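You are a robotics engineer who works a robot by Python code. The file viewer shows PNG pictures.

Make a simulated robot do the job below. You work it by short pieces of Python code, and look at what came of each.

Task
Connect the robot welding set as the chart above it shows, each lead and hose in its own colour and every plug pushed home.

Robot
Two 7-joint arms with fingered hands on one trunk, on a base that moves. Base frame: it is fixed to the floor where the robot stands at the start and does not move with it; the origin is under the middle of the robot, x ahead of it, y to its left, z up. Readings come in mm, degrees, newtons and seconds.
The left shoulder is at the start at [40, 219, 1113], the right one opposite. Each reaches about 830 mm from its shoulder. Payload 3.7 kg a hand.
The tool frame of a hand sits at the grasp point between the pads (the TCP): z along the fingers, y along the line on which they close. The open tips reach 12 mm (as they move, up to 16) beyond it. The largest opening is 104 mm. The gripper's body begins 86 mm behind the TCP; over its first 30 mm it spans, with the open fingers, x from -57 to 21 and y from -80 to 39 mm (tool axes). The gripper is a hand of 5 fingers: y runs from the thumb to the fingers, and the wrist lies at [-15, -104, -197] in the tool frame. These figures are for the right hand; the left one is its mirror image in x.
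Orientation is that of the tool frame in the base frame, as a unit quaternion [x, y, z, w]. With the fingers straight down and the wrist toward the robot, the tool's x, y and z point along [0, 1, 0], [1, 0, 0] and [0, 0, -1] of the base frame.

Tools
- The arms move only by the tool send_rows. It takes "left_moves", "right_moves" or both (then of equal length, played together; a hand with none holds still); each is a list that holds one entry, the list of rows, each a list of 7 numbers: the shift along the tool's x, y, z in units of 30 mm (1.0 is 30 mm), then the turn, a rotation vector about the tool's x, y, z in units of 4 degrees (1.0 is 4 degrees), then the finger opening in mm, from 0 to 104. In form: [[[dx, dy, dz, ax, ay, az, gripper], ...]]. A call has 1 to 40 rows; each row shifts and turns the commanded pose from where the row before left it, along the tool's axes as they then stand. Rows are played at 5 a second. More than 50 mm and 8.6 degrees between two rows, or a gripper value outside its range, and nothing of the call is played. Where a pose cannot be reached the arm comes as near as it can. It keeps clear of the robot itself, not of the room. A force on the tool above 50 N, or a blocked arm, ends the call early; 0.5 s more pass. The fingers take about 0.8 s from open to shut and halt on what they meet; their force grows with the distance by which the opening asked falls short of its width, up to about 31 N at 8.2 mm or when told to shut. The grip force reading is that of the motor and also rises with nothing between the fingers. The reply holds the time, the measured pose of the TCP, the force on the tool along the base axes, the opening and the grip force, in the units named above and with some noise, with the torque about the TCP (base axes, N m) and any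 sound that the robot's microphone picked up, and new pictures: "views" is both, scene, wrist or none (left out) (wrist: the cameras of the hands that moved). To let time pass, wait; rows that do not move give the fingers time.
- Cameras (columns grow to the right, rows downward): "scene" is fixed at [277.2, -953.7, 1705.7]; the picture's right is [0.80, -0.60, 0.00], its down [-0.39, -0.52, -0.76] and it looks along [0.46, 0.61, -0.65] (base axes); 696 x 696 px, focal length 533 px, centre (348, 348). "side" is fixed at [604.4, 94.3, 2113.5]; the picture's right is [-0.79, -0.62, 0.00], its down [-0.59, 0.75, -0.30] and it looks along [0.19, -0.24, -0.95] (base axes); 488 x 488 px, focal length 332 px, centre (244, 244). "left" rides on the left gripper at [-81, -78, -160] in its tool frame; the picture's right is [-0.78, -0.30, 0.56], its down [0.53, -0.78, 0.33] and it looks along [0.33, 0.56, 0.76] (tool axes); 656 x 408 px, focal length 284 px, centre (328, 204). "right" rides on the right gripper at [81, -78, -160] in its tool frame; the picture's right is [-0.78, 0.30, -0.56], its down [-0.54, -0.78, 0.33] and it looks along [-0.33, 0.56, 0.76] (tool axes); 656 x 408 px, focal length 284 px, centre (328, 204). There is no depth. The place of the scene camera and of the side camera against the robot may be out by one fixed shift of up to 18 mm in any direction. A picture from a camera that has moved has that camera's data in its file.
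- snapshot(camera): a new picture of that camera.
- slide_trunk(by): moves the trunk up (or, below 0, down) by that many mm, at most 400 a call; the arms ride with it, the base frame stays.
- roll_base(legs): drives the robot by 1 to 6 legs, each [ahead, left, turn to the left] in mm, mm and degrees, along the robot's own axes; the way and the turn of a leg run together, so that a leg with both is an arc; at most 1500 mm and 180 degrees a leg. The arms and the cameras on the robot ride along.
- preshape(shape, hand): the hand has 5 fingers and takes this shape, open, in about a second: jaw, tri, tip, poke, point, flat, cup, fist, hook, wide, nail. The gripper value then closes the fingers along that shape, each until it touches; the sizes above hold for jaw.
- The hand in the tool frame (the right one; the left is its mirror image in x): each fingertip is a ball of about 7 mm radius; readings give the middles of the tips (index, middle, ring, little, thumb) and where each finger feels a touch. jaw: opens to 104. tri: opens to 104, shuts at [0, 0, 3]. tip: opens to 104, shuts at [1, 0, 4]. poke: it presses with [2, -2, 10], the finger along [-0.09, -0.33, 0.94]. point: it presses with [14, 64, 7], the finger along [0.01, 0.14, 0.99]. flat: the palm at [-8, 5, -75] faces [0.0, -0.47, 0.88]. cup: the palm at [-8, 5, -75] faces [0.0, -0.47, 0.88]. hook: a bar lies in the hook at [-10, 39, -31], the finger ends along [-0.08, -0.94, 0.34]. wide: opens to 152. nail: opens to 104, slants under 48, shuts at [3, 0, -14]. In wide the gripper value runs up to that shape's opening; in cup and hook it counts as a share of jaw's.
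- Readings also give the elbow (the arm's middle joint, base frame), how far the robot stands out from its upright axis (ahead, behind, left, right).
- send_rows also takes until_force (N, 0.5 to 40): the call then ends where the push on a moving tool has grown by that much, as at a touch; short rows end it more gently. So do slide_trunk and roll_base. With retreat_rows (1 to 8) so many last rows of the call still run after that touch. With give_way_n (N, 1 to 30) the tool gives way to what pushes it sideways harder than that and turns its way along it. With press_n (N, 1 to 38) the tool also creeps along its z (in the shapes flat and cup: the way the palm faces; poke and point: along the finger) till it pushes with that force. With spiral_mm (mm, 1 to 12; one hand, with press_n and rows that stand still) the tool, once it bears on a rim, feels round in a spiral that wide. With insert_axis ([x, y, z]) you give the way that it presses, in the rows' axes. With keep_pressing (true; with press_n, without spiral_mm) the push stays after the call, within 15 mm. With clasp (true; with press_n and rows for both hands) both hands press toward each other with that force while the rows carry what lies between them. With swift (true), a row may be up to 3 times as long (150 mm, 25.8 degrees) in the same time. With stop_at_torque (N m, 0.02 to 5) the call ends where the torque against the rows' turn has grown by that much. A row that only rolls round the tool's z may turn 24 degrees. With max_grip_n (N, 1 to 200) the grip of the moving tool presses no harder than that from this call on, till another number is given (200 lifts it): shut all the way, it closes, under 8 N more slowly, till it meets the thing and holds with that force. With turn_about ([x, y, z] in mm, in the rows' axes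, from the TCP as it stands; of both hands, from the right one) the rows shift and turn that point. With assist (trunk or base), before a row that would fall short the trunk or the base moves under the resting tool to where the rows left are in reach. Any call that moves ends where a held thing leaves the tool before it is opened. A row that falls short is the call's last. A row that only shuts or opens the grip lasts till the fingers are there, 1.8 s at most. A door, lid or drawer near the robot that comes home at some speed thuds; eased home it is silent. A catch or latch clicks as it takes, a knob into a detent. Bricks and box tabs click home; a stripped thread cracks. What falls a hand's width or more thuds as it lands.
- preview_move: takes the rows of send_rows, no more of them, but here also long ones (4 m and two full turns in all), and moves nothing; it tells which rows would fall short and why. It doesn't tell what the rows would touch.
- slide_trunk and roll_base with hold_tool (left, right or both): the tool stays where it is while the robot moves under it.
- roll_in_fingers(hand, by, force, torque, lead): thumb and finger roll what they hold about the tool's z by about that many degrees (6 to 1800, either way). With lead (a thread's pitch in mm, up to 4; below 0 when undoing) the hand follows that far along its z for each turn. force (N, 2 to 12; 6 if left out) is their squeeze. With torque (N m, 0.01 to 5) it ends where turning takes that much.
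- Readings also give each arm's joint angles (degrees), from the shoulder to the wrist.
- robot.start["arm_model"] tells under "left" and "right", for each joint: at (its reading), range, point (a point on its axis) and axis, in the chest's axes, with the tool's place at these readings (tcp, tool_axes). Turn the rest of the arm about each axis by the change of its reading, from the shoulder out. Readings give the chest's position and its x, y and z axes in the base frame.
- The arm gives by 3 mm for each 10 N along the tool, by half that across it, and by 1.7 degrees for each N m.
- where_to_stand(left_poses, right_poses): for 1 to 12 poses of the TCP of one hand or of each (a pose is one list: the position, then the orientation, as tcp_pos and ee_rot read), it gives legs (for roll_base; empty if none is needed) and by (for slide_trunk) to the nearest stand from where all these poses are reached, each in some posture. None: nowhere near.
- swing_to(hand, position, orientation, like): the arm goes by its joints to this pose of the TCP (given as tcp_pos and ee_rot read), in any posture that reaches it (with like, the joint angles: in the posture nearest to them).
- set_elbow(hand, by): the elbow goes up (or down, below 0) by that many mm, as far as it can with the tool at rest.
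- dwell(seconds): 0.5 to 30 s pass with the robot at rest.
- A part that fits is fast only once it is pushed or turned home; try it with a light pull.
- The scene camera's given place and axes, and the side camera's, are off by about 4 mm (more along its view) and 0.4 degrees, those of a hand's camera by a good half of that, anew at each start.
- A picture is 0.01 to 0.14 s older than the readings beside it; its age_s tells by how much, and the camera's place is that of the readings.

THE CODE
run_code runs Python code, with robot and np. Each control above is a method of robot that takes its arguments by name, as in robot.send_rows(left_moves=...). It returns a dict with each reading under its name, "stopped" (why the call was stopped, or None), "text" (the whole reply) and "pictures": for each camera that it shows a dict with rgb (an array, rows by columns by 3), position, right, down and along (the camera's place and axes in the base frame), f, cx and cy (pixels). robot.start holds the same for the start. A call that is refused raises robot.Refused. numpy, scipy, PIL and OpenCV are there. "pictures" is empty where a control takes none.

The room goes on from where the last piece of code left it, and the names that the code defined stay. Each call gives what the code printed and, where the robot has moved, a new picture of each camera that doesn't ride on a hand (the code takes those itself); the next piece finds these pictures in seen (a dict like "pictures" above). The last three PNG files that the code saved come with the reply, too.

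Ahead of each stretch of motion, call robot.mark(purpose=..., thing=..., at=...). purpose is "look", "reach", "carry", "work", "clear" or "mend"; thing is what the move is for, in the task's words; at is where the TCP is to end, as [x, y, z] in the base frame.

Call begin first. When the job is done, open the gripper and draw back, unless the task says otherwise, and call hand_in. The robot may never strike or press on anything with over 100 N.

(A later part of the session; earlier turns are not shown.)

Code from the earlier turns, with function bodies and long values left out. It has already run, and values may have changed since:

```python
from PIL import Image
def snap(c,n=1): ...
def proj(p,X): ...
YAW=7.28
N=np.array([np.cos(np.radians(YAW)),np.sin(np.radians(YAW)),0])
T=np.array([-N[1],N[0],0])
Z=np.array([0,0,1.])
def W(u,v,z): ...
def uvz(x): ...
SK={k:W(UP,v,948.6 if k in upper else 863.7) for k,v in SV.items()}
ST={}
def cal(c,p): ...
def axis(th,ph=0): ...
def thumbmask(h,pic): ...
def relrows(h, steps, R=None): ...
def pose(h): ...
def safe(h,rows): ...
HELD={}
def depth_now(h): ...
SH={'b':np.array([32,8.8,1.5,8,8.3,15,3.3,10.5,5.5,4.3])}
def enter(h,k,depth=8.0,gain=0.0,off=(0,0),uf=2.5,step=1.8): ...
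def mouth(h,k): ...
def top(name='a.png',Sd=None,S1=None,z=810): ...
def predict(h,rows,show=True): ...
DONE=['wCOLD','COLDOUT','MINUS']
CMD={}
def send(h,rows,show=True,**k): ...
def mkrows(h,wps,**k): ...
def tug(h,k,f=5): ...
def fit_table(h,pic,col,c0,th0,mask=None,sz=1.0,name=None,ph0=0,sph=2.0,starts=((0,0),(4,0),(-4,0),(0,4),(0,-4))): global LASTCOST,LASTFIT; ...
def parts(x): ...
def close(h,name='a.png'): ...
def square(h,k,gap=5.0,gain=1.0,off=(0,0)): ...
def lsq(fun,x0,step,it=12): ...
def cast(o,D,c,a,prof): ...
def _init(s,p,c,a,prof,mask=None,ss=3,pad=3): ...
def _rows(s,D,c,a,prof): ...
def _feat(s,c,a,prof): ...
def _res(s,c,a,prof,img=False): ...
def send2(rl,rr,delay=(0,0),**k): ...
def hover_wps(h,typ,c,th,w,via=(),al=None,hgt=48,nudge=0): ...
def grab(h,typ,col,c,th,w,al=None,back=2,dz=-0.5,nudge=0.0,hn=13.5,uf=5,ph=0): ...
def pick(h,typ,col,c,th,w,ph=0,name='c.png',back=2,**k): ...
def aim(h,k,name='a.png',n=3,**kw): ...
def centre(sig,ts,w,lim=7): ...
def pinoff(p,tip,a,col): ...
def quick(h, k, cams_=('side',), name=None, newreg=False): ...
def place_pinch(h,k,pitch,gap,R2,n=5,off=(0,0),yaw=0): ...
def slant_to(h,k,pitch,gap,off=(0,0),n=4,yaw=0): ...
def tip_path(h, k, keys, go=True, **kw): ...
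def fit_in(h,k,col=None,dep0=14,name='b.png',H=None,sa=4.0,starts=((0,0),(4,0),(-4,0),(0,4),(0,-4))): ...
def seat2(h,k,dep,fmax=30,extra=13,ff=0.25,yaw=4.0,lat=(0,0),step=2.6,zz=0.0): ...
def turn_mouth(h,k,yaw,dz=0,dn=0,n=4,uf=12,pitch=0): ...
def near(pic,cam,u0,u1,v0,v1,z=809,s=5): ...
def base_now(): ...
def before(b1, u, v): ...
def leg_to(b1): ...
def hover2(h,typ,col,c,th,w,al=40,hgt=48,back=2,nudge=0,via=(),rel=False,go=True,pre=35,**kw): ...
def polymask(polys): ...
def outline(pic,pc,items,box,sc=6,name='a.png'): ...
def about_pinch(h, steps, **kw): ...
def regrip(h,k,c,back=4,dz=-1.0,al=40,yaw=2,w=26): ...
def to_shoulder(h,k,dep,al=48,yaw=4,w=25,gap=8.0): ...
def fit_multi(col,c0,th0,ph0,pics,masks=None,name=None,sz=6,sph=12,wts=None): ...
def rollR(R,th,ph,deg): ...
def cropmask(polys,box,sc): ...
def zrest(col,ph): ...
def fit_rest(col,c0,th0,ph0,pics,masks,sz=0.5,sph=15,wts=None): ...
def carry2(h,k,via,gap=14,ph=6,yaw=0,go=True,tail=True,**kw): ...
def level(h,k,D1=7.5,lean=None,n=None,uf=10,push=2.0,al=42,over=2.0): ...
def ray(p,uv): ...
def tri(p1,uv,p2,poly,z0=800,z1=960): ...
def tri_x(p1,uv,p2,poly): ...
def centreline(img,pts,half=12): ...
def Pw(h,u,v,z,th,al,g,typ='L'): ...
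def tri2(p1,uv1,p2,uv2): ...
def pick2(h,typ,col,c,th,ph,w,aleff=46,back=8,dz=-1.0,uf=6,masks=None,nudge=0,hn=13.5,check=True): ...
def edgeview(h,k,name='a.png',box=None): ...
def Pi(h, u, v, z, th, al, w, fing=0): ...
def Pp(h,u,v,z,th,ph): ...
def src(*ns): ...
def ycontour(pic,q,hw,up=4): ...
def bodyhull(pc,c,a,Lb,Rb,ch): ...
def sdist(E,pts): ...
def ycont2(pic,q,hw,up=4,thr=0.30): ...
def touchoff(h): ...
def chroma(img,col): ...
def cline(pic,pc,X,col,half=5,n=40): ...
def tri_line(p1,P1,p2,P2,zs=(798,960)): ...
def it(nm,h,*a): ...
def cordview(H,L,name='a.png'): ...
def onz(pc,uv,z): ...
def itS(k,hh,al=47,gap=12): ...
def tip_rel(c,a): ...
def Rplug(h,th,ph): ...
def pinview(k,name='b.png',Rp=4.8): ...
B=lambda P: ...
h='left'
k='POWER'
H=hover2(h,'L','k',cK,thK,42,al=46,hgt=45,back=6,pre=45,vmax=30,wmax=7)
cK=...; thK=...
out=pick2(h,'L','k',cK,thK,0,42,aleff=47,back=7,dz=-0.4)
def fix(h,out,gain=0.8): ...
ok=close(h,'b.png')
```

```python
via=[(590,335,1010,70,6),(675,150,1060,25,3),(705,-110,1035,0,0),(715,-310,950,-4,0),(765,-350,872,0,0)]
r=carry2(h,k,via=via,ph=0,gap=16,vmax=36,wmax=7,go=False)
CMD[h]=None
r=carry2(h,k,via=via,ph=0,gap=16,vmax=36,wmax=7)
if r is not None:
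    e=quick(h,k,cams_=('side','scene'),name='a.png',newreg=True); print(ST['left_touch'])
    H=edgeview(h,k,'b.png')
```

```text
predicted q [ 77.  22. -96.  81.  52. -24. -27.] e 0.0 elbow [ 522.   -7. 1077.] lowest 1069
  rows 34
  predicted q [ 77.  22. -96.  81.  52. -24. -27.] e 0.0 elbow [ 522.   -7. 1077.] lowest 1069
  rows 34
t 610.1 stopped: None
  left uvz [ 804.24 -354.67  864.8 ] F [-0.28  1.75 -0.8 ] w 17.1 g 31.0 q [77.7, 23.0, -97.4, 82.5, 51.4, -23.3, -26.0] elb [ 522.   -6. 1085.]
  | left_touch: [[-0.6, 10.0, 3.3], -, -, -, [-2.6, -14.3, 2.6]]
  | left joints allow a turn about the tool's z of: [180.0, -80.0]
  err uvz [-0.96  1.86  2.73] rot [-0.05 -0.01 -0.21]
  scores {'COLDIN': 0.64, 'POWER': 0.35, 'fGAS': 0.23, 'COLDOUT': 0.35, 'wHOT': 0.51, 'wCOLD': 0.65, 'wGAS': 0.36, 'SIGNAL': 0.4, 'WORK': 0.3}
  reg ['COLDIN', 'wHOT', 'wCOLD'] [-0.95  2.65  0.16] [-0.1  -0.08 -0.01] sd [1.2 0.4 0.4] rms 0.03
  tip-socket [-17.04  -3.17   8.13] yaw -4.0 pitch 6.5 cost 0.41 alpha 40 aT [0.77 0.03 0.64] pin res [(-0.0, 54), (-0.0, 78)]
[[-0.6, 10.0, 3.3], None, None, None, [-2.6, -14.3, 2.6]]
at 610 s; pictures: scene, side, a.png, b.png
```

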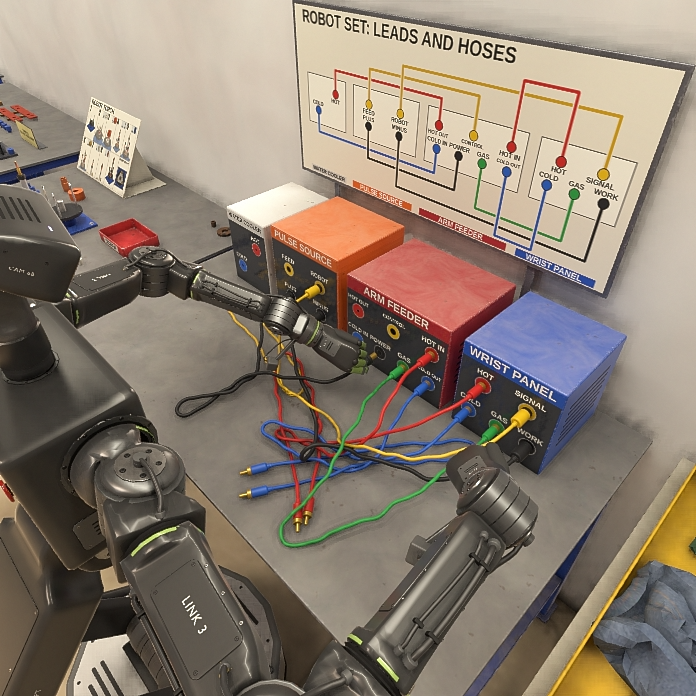

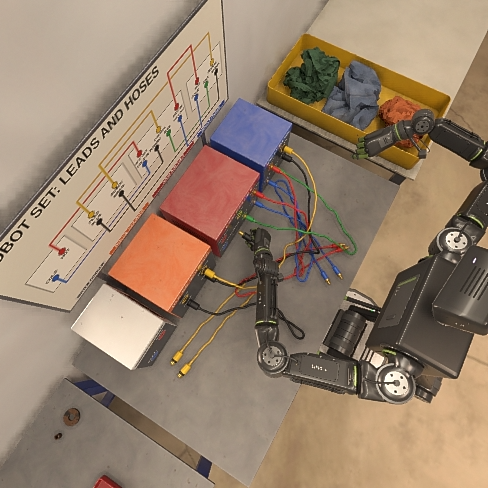

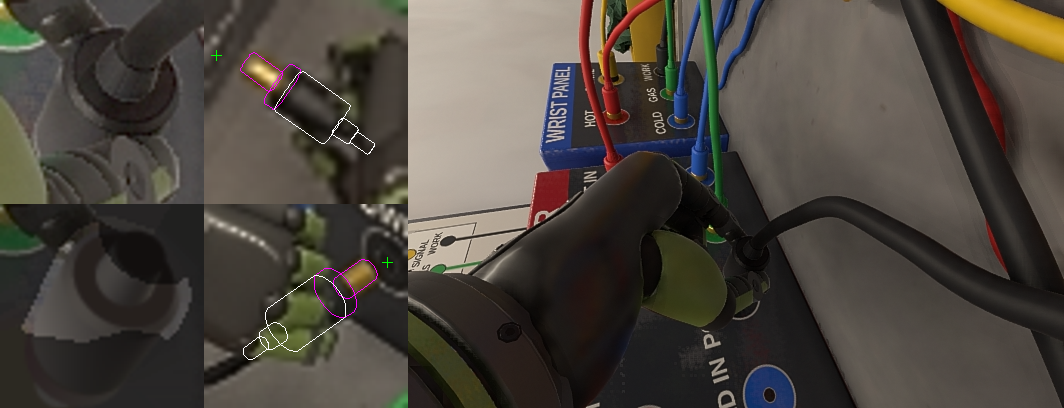

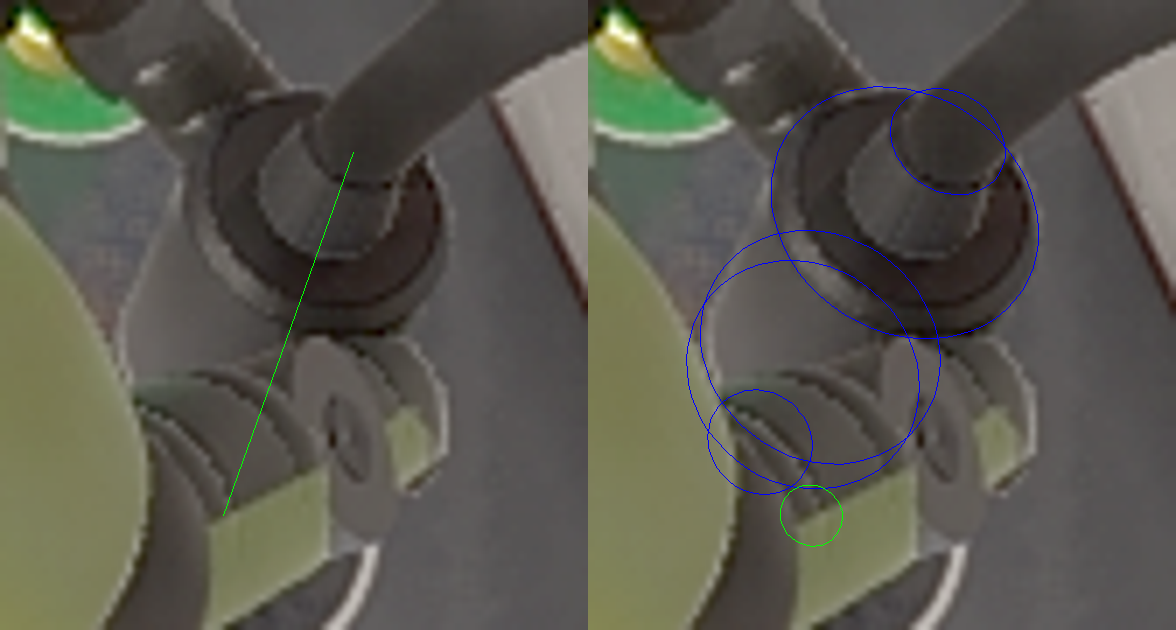

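```python
r=square(h,k,gap=5,gain=0.8); print(r['stopped'],uvz(np.array(r['left_contact_force'])),r.get('left_touch'))
e=quick(h,k,cams_=('side','scene'),name='a.png',newreg=True)
pinview(k,'b.png',6.2)
```

```text
None [-0.12  0.62 -0.4 ] [[0.0, 11.0, 3.2], None, None, None, [-2.3, -14.2, 3.1]]
  scores {'COLDIN': 0.66, 'POWER': 0.22, 'CONTROL': 0.18, 'fGAS': 0.28, 'HOTIN': 0.39, 'COLDOUT': 0.58, 'wHOT': 0.53, 'wCOLD': 0.67, 'wGAS': 0.36, 'SIGNAL': 0.2, 'WORK': 0.3}
  reg ['COLDIN', 'COLDOUT', 'wHOT', 'wCOLD'] [-0.69  3.12  0.37] [-0.05  0.   -0.04] sd [0.7 0.3 0.3] rms 0.07
  tip-socket [-5.46 -1.68  2.3 ] yaw -2.4 pitch 1.8 cost 0.48 alpha 39 aT [0.77 0.06 0.63] pin res [(-0.3, 54), (0.0, 64)]
at 612 s; pictures: scene, side, a.png, b.png
```

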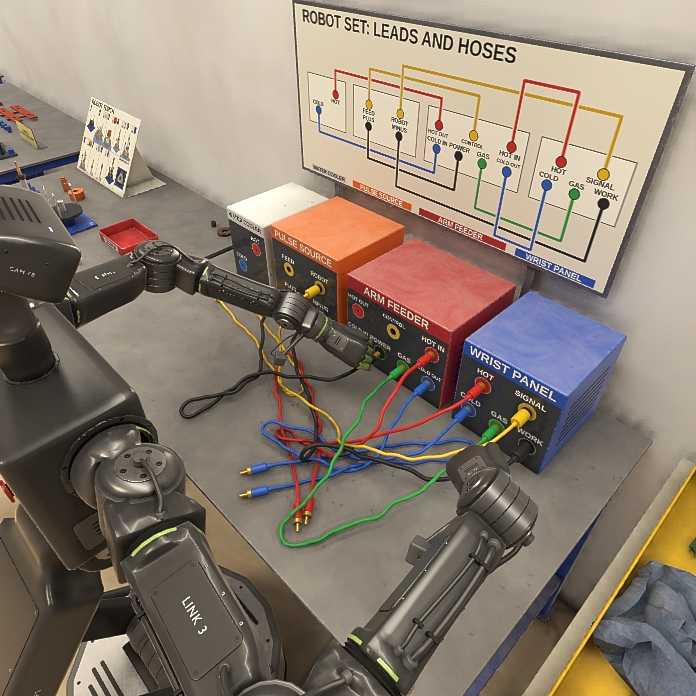

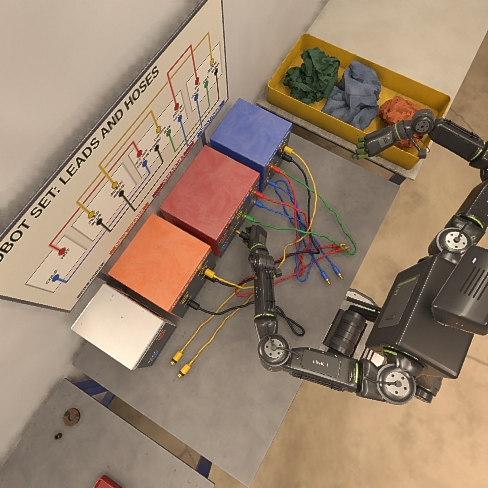

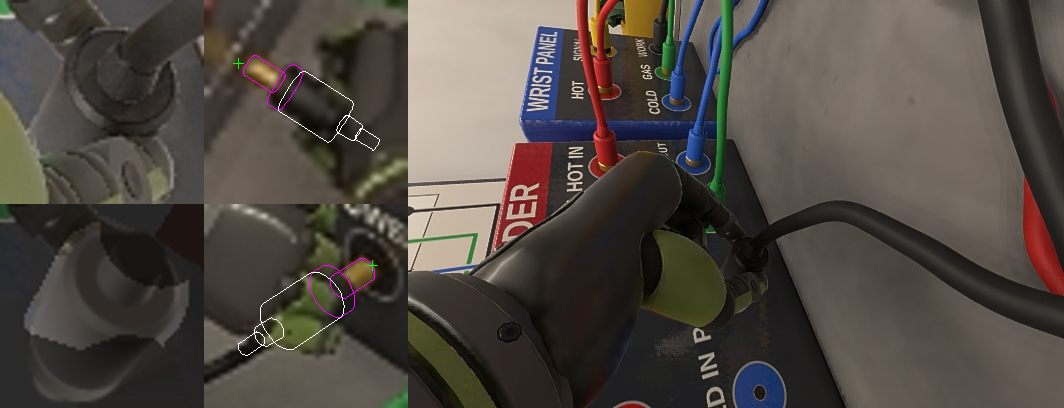

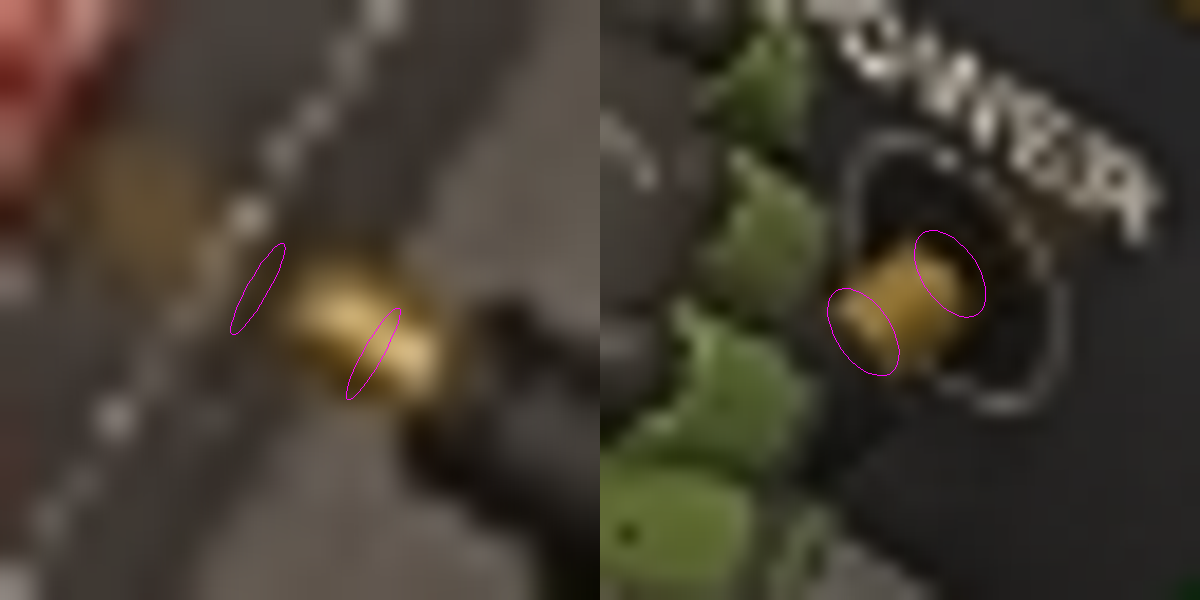

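```python
r,dep=enter(h,k,depth=12,off=(0,0.5),uf=2.8)
mouth(h,k); pinview(k,'b.png',6.2)
```

```text
t 613.8 stopped: stopped in row 9 (left hand): the force on the tool changed by as much as was asked; the commanded pose now lies on the row's line, as far along as the tool got
  left uvz [ 827.7  -352.53  859.6 ] F [-0.91  2.33 -0.1 ] w 16.8 g 30.9 q [81.6, 18.8, -102.0, 73.5, 68.0, -21.5, -33.0] elb [ 533.  -26. 1103.]
  | left_touch: [[-0.8, 11.7, 3.6], -, -, -, [-0.9, -12.8, 2.9]]
  | left joints allow a turn about the tool's z of: [0.0, 0.0]
  | stopped in row 9 (left hand): the force on the tool changed by as much as was asked; the commanded pose now lies on the row's line, as far along as the tool got
  depth/offset by hand pose [ 5.18 -0.61 -1.45]
  F [-0.91  2.33 -0.1 ] moment about mouth [0.07, -0.032, -0.171] tips [[0.2, 13.8, 3.1], [0.1, -17.9, 2.6]]
at 614 s; pictures: scene, side, b.png
```

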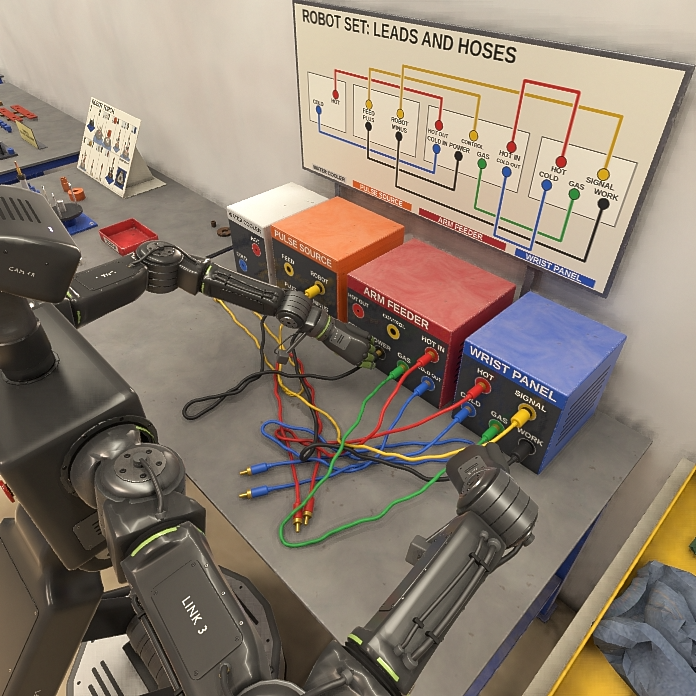

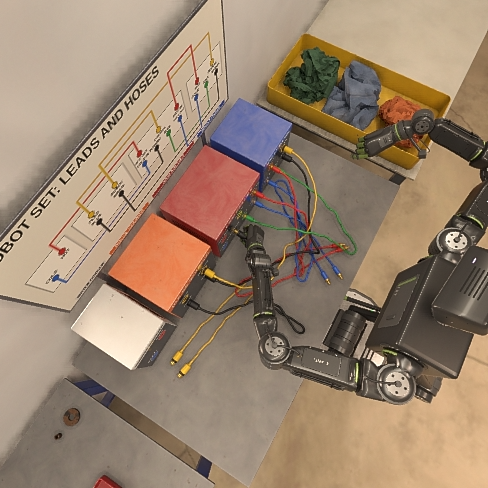

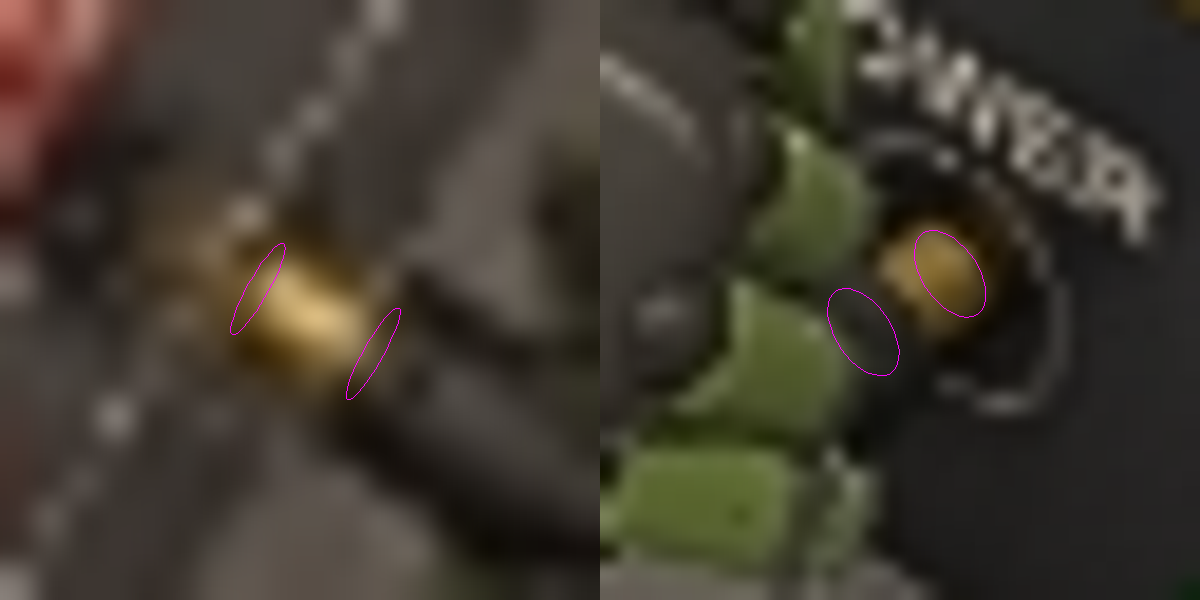

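```python
def drive(h,L,extra=13,lean=6,yaw=3,lat=(0,0),side=0.13,uf=30,step=2.6,zz=0.3):
    p,R=pose(h); sg=np.sign(R[:,1]@T); tot=L+extra; n=int(np.ceil(tot/step)); steps=[]
    for i in range(n):
        s=tot*(i+1)/n; w_=np.clip((s-(L-3))/(extra+3),0,1); l=min(1,(i+1)/2)
        steps.append((s,lat[0]*l-sg*side*extra*w_,lat[1]*l+zz*w_,sg*yaw*w_,lean*np.clip((s-2)/max(8,L-2),0,1)))
    r=about_pinch(h,steps,until_force=uf); depth_now(h); mouth(h,k); return r,('snap' in r['text'] or 'click' in r['text'])
r,sn=drive(h,15,extra=12,lean=7,yaw=3,lat=(0.0,0.8)); print('snap',sn)
x,c,a=fit_in(h,k,dep0=18,starts=((0,0),),name='a.png'); pinview(k,'b.png',6.2)
```

```text
t 616.4 stopped: None
  left uvz [ 844.56 -354.68  862.5 ] F [-17.63   2.45   3.3 ] w 18.2 g 31.1 q [82.3, 17.4, -105.8, 69.7, 68.4, -13.7, -37.3] elb [ 535.  -31. 1104.]
  | left_touch: [[-1.1, 9.9, 2.7], -, -, -, [-5.2, -13.7, 2.3]]
  | left joints allow a turn about the tool's z of: [0.0, 0.0]
  | heard: snap
  depth/offset by hand pose [22.47 -5.84  8.95]
  F [-17.63   2.45   3.3 ] moment about mouth [0.022, 0.141, -0.21] tips [[-1.2, 13.7, 3.7], [-4.6, -18.0, 2.2]]
snap True
  in socket: depth 19.5 yaw -0.3 pitch 2.0 dv 0.0 dz 0.3 cost 0.59 pinch-centre [-1.57 -1.02 -1.71]
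at 616 s; pictures: scene, side, a.png, b.png
```

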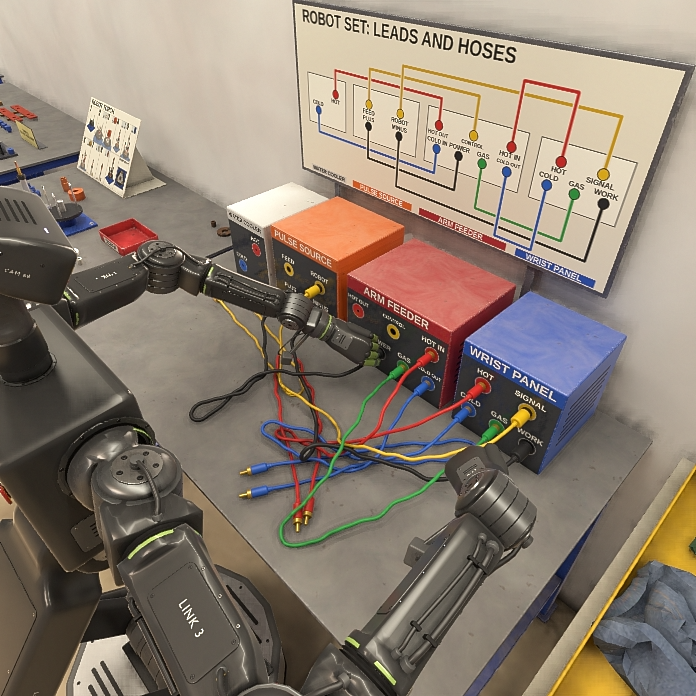

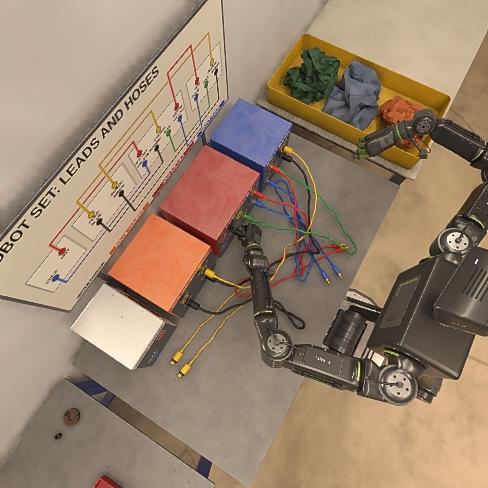

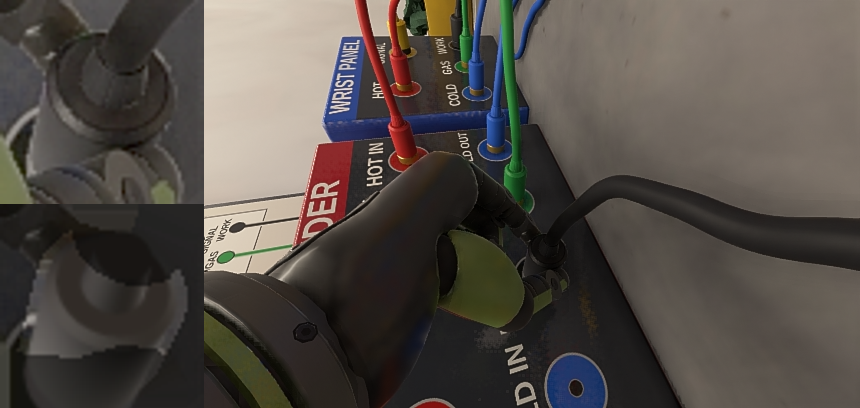

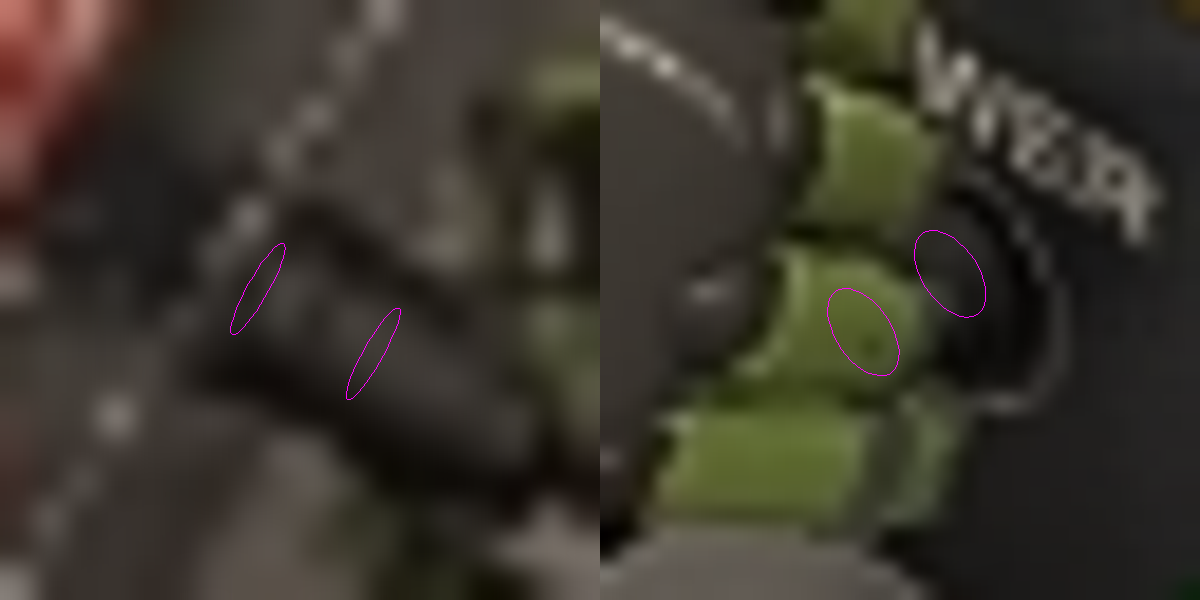

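```python
r,dep=tug(h,k); x,c,a=fit_in(h,k,dep0=19.5,starts=((0,0),),name=None)
if x[0]>18.3:
    DONE.append(k); print(DONE)
    Sd=snap('side',8); S1=snap('scene',8)
    cY,thY,phY,cost=fit_rest('y',W(808,163,811.8),YAW+88,0,[cal('side',Sd),cal('scene',S1)],[None,None],sph=5)
    H=hover2(h,'L','y',cY,thY,36,al=46,hgt=45,back=7,via=[(745,-300,1010,10),(720,-60,1040,50),(775,110,960,82)],pre=0,rel=True,vmax=36,wmax=7.3)
    if H is not None:
        pH=cal(h,H); cY,thY=fit_table(h,H,'y',cY,thY,mask=thumbmask(h,H),sz=1,sph=4,starts=((0,0),(3,0),(-3,0)))
        q=proj(pH,cY).astype(int); b=np.array((q[0]-60,q[1]-60,q[0]+60,q[1]+60)); outline(H,pH,[(cY,axis(thY,0),SH['y'])],b,6,'a.png'); Image.fromarray(H['rgb']).save('b.png')
```

```text
pull L 13.0 F [ 6.31 -2.72  0.8 ] None []
  depth/offset by hand pose [18.76 -2.37  7.67]
  in socket: depth 18.7 yaw -1.4 pitch 1.3 dv 0.2 dz 0.2 cost 0.60 pinch-centre [-2.84  0.   -2.06]
['wCOLD', 'COLDOUT', 'MINUS', 'PLUS', 'WORK', 'wGAS', 'wHOT', 'HOTIN', 'SIGNAL', 'ROBOT', 'fGAS', 'POWER']
  rest: uvz [806.41 158.47 813.32] th rel 86.5 pitch 7.4 cost 2.21
  predicted q [ 74.  52. -92.  77.  24. -61.  31.] e 0.0 elbow [ 434.  129. 1095.] lowest 1095
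t 625.6 stopped: None
  left uvz [805.98 149.78 862.6 ] F [-0.09  0.11 -0.1 ] w 38.1 g 0.1 q [74.5, 52.1, -92.7, 76.8, 23.7, -61.2, 31.2] elb [ 434.  128. 1096.]
  | left joints allow a turn about the tool's z of: [80.0, -100.0]
  table: c [781.81 259.78 812.25] uv [808.43 158.62 812.25] th 91.5 pitch -0.2 cost 1.20
at 626 s; pictures: scene, side, a.png, b.png
```

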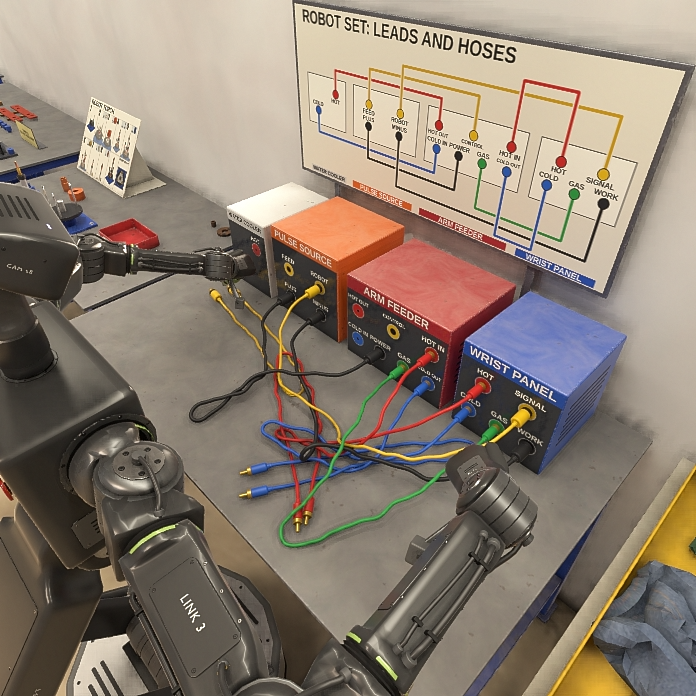

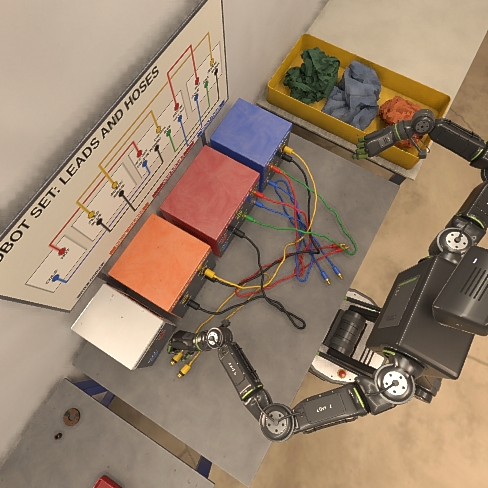

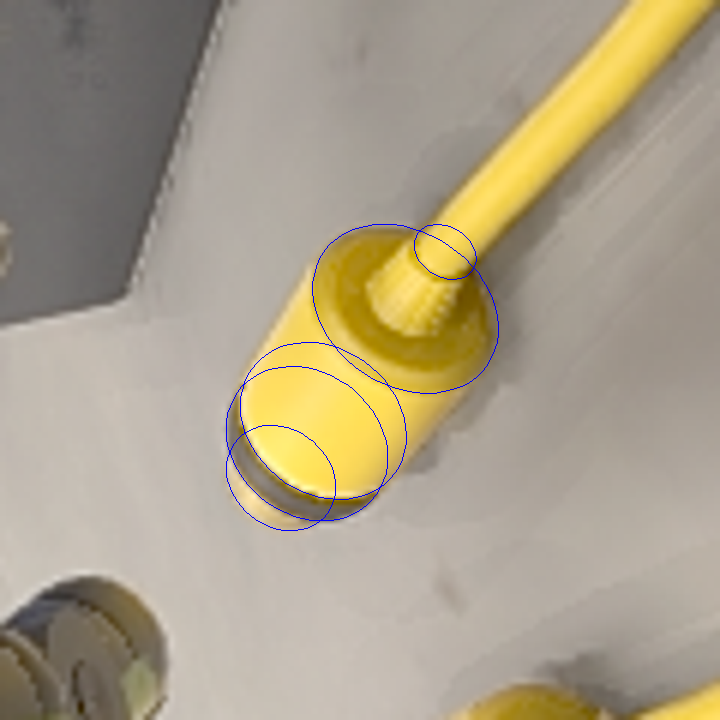

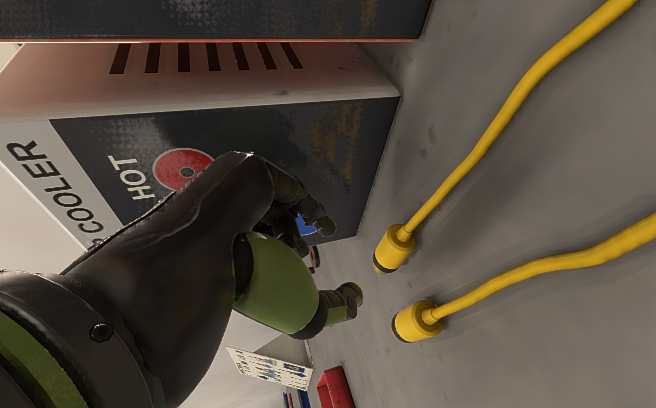

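```python
k='CONTROL'; cY[2]=811.8
out=pick2(h,'L','y',cY,thY,0,36,aleff=48,back=7,dz=0.0)
if out is not None:
    ea,ey,eu=out[:3]
    if not(abs(ea)<2 and abs(ey)<2.5 and abs(eu)<1.0) and max(abs(ea),abs(ey),abs(eu))<5: fix(h,out)
    if max(abs(ea),abs(ey),abs(eu))<5: ok=close(h,'b.png')
```

```text
t 628.3 stopped: None
  left uvz [806.63 150.2  816.  ] F [-0.28  0.14  0.3 ] w 38.1 g 0.0 q [68.8, 49.8, -93.3, 72.6, 16.8, -56.6, 36.1] elb [ 434.  120. 1074.]
  | left joints allow a turn about the tool's z of: [80.0, -90.0]
  err uvz [-1.52  0.68  1.54] rot [ 0.17 -0.2   0.18]
  table: c [782.06 261.41 812.23] uv [808.88 160.2  812.23] th 91.3 pitch 0.5 cost 1.38
  off: along -0.5 side 1.6 up -1.5
  closed w 16.3 g 30.3 F [0.3, -0.6, 0.3] touch [[-1.6, 11.3, 3.3], None, None, None, [1.9, -10.2, 0.6]] tips [[-0.7, 14.6, 3.9], [-0.1, -15.5, 1.5]]
  held: yaw 83.6 pitch 1.6 cost 1.42 | tool c [ 5.   -0.44  6.64] a [0.688, 0.013, 0.726] pinch s=-6.6 off [-0.88  0.07  0.83]
  hold ok: True
at 631 s; pictures: scene, side, a.png, b.png
```

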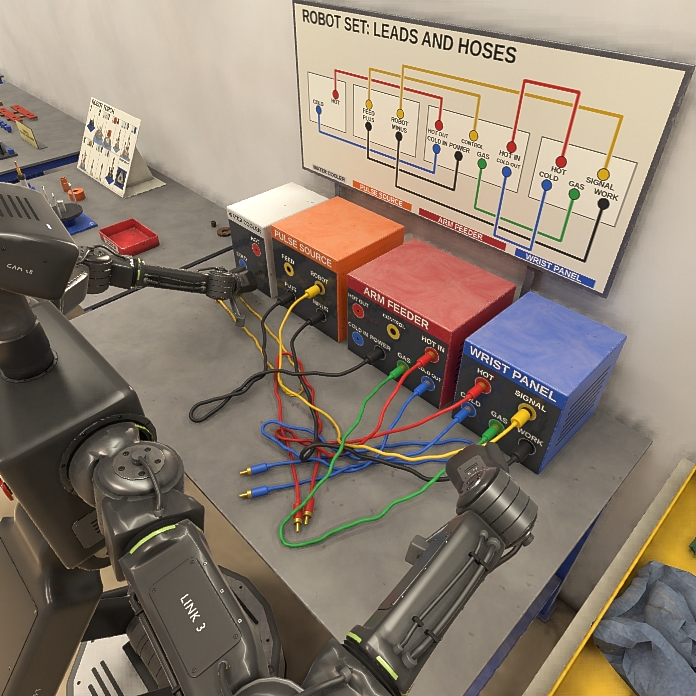

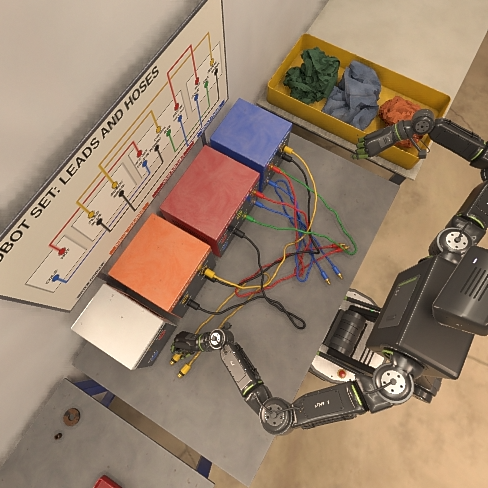

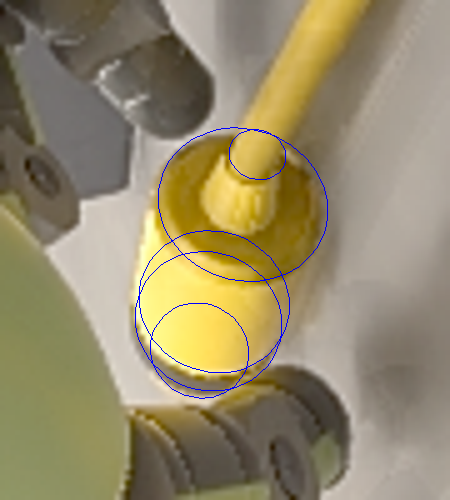

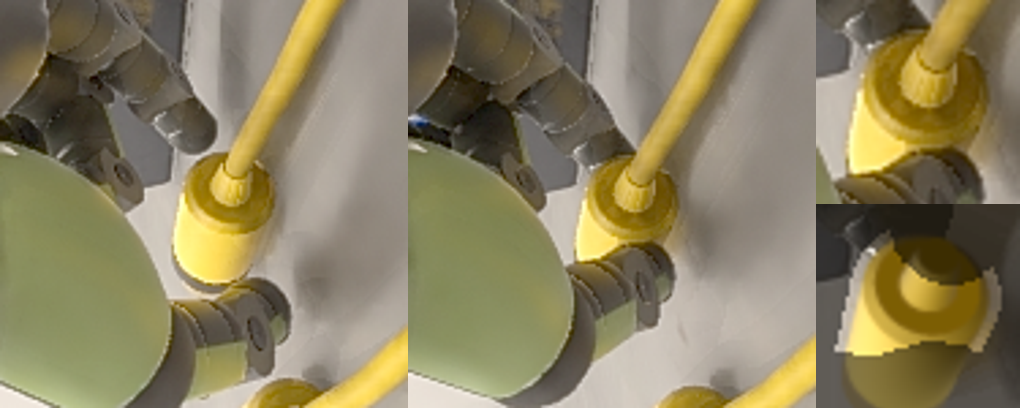

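```python
CMD[h]=None
wps=[Pp(h,803,215,845,86,5),Pp(h,770,350,910,92,12),Pp(h,700,480,990,98,16)]
rows=mkrows(h,wps,vmax=20,wmax=5); predict(h,rows); print(len(rows))
if safe(h,rows):
    robot.mark(purpose="carry",thing="yellow plug to CONTROL, drawing its lead's slack out first",at=list(SK[k]-30*N))
    r=send(h,rows[:12])
    if not r['stopped'] and np.linalg.norm(r['left_contact_force'])<4: r=send(h,rows[12:])
    Sd,S1=top('a.png')
```

```text
predicted q [ 83.  71. -93.  53.  27. -41.   5.] e 0.0 elbow [ 354.  186. 1138.] lowest 1073
22
t 634.1 stopped: None
  left uvz [769.54 338.82 908.4 ] F [-0.14 -0.28 -1.5 ] w 15.4 g 31.1 q [75.6, 62.6, -92.5, 64.0, 19.9, -48.9, 21.5] elb [ 387.  162. 1111.]
  | left_touch: [[-0.3, 10.3, 3.2], -, -, -, [0.1, -10.4, 1.7]]
  | left joints allow a turn about the tool's z of: [60.0, -80.0]
t 636.6 stopped: None
  left uvz [699.24 478.25 990.5 ] F [-0.1   0.01 -0.8 ] w 15.3 g 30.8 q [83.5, 70.7, -92.3, 51.9, 27.8, -40.0, 4.0] elb [ 352.  184. 1136.]
  | left_touch: [[-2.3, 11.5, 4.2], -, -, -, [-2.5, -11.0, 1.6]]
  | left joints allow a turn about the tool's z of: [40.0, -70.0]
at 637 s; pictures: scene, side, a.png
```

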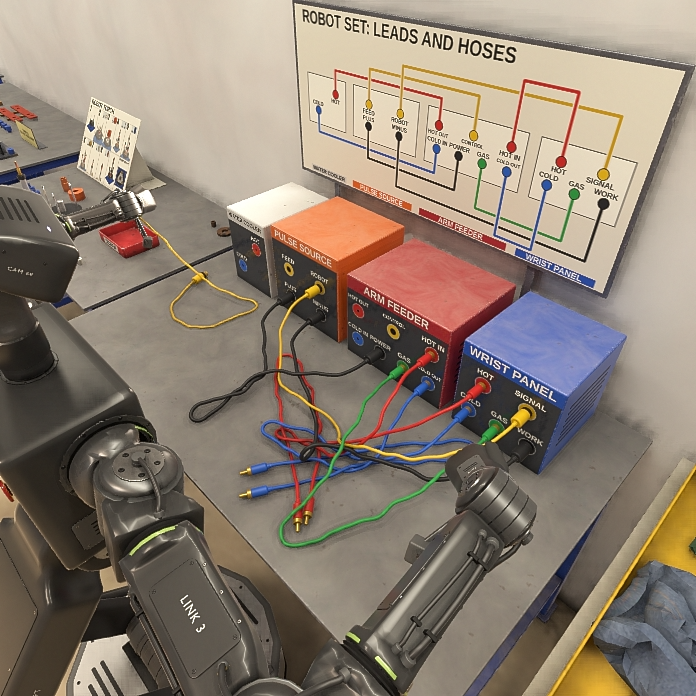

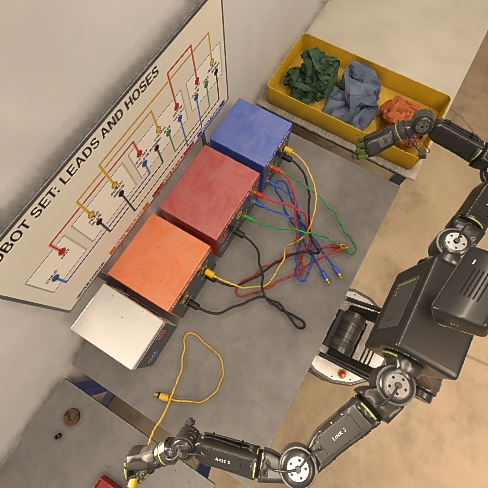

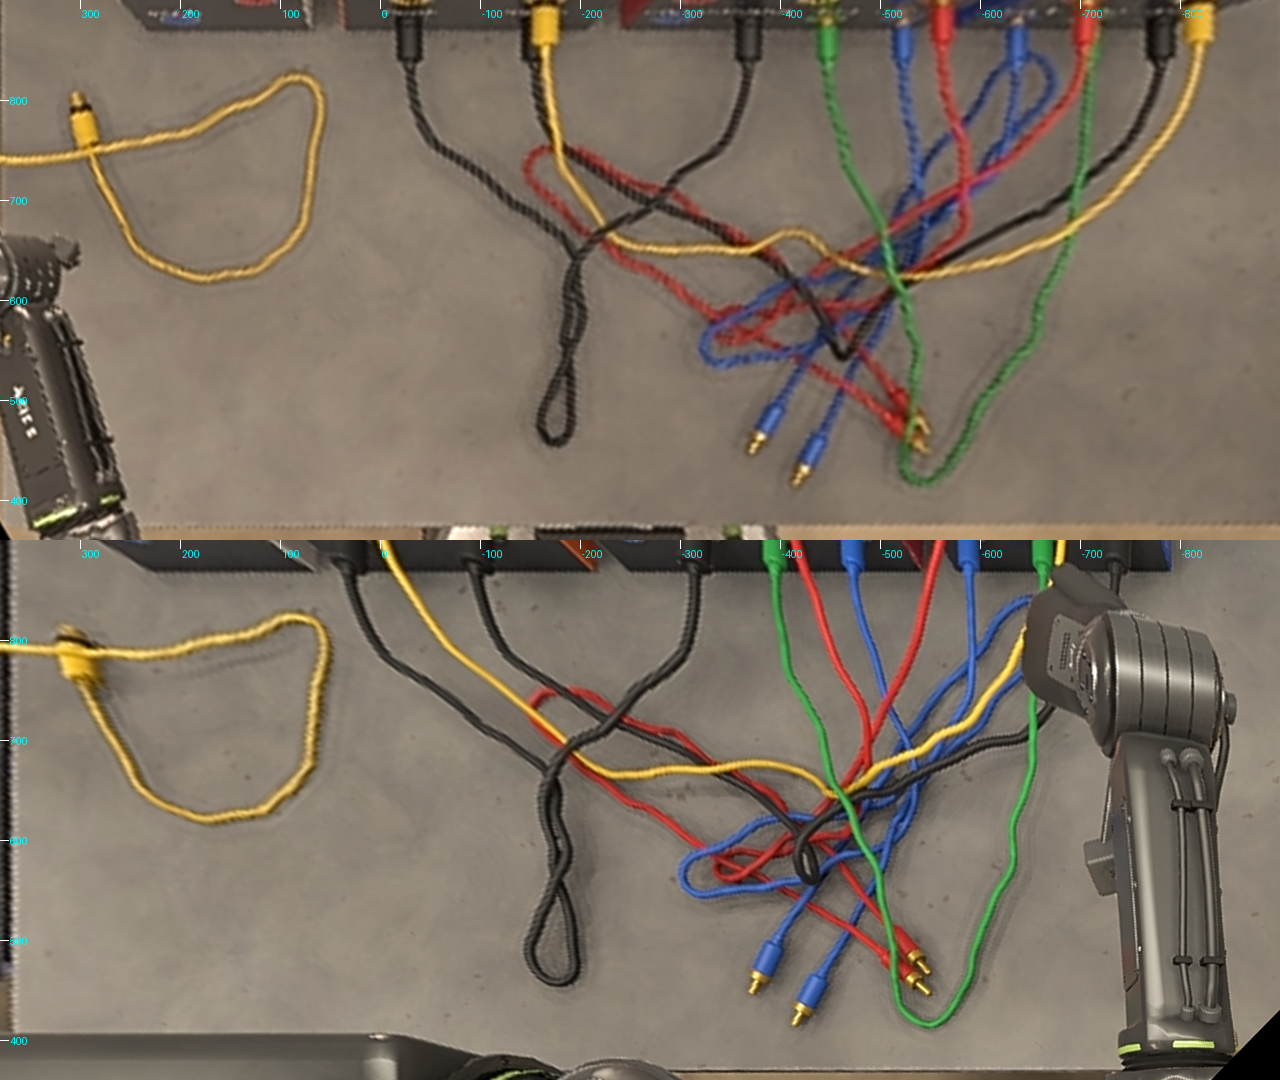

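```python
via=[(690,335,1085,62,8),(685,50,1110,15,2),(695,-250,1060,-2,0),(725,-400,985,-5,0),(770,-392,950,0,0)]
r=carry2(h,k,via=via,ph=0,gap=14,vmax=38,wmax=7)
if r is not None:
    e=quick(h,k,cams_=('side','scene'),name='a.png',newreg=True); print(ST['left_touch'])
    H=edgeview(h,k,'b.png')
```

```text
predicted q [ 85.  17. -93.  82.  55. -34. -23.] e 0.0 elbow [ 539.  -33. 1121.] lowest 1119
  rows 33
t 644.3 stopped: None
  left uvz [ 819.13 -390.45  942.7 ] F [-0.43 -0.25 -0.1 ] w 15.0 g 31.3 q [85.3, 17.5, -93.6, 81.2, 56.3, -32.8, -23.7] elb [ 538.  -33. 1123.]
  | left_touch: [[-0.4, 10.9, 4.1], -, -, -, [-1.2, -10.7, 1.6]]
  | left joints allow a turn about the tool's z of: [100.0, -120.0]
  err uvz [ 5.41  1.54 -3.27] rot [0.15 0.11 0.23]
  scores {'COLDIN': 0.63, 'POWER': 0.7, 'CONTROL': 0.26, 'fGAS': 0.77, 'HOTIN': 0.24, 'COLDOUT': 0.75, 'wHOT': 0.71, 'wCOLD': 0.69, 'wGAS': 0.64, 'SIGNAL': 0.44, 'WORK': 0.44}
  reg ['COLDIN', 'POWER', 'fGAS', 'COLDOUT', 'wHOT', 'wCOLD', 'wGAS', 'SIGNAL', 'WORK'] [-0.1   2.61  0.25] [-0.07 -0.13 -0.17] sd [0.3 0.2 0.2] rms 0.07
  tip-socket [-10.32  -0.01  -1.51] yaw 0.1 pitch 2.9 cost 1.22 alpha 44 aT [0.73 0.01 0.69] pin res [(-0.3, 56), (0.3, 49)]
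[[-0.4, 10.9, 4.1], None, None, None, [-1.2, -10.7, 1.6]]
at 644 s; pictures: scene, side, a.png, b.png
```

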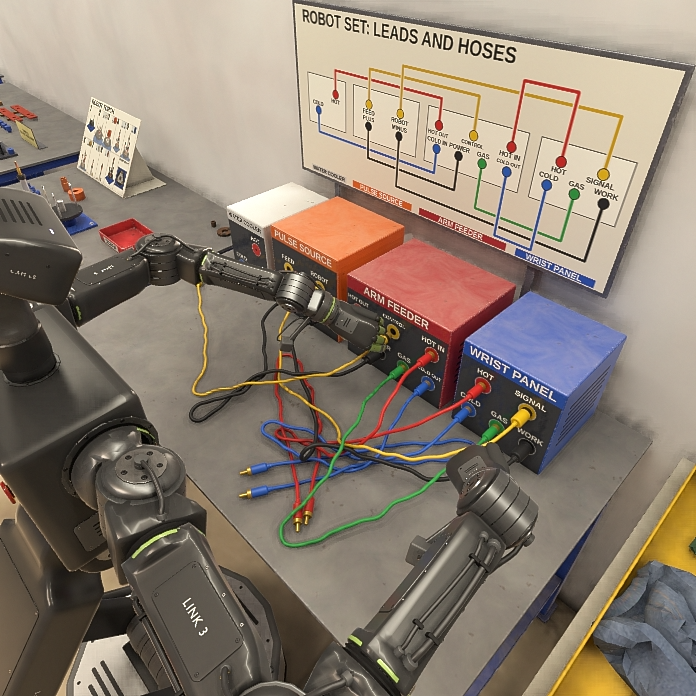

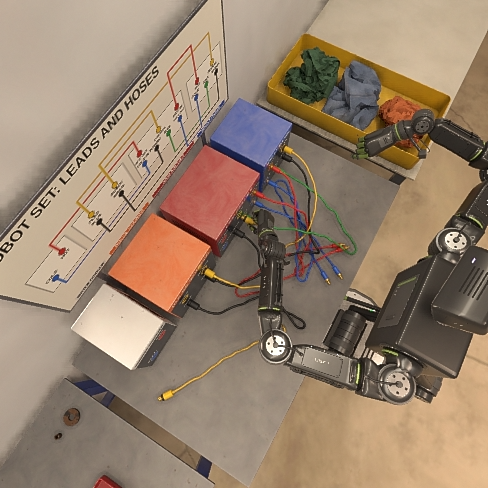

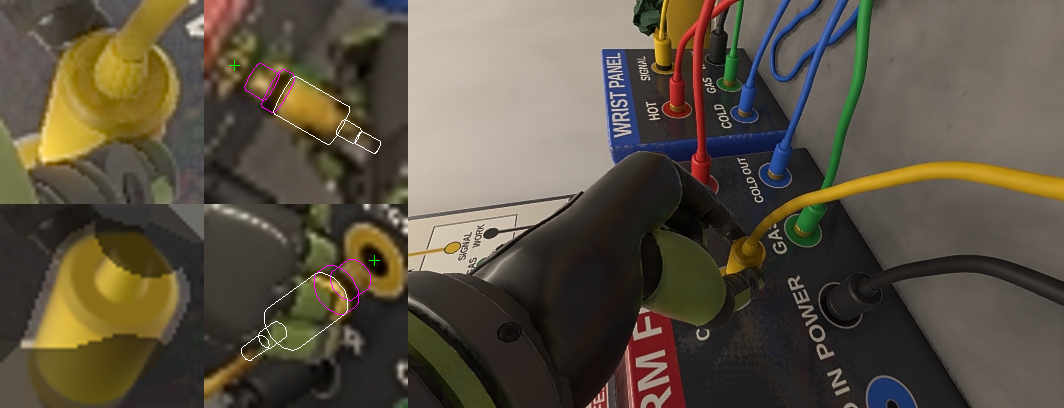

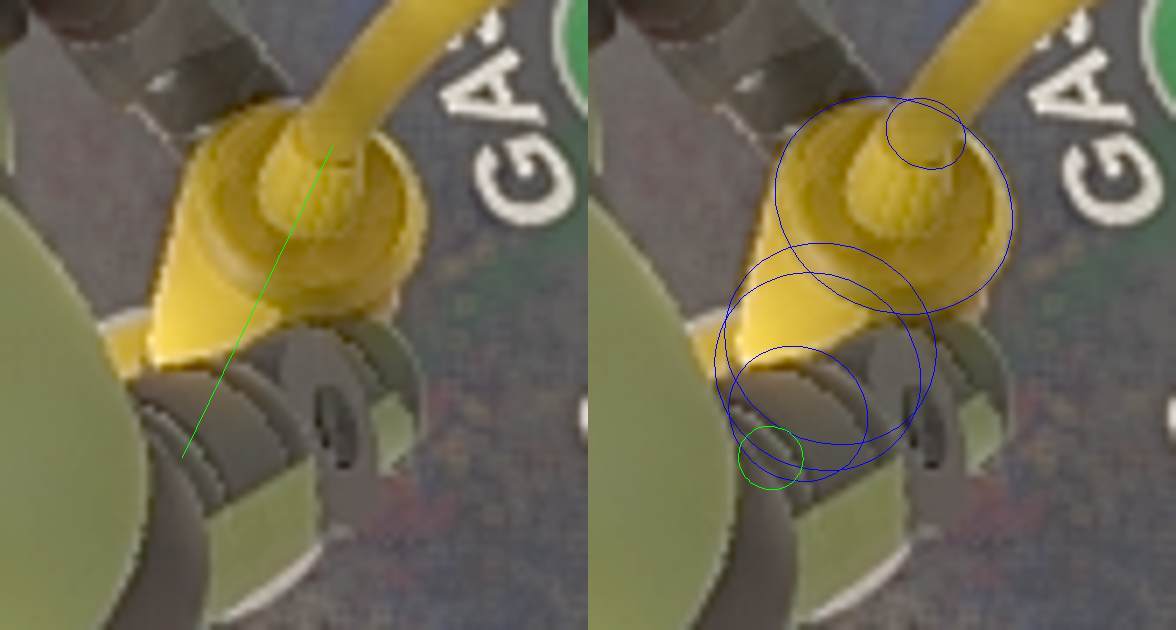

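```python
r=square(h,k,gap=4.0,gain=0.0,off=(0,1.6))
e=quick(h,k,cams_=('side','scene'),name='a.png',newreg=True)
pinview(k,'b.png',8.0); H=edgeview(h,k,'c.png')
```

```text
scores {'COLDIN': 0.62, 'POWER': 0.76, 'CONTROL': 0.3, 'fGAS': 0.76, 'HOTIN': 0.43, 'COLDOUT': 0.73, 'wHOT': 0.71, 'wCOLD': 0.66, 'wGAS': 0.64, 'SIGNAL': 0.45, 'WORK': 0.42}
  reg ['COLDIN', 'POWER', 'fGAS', 'HOTIN', 'COLDOUT', 'wHOT', 'wCOLD', 'wGAS', 'SIGNAL', 'WORK'] [-1.56  2.   -1.37] [-0.06 -0.18 -0.23] sd [0.3 0.2 0.2] rms 0.07
  tip-socket [ 0.09 -5.01 -2.86] yaw -3.4 pitch -0.9 cost 2.31 alpha 47 aT [0.68 0.08 0.73] pin res [(-1.9, 60), (-13.0, 37)]
at 645 s; pictures: scene, side, a.png, b.png, c.png
```

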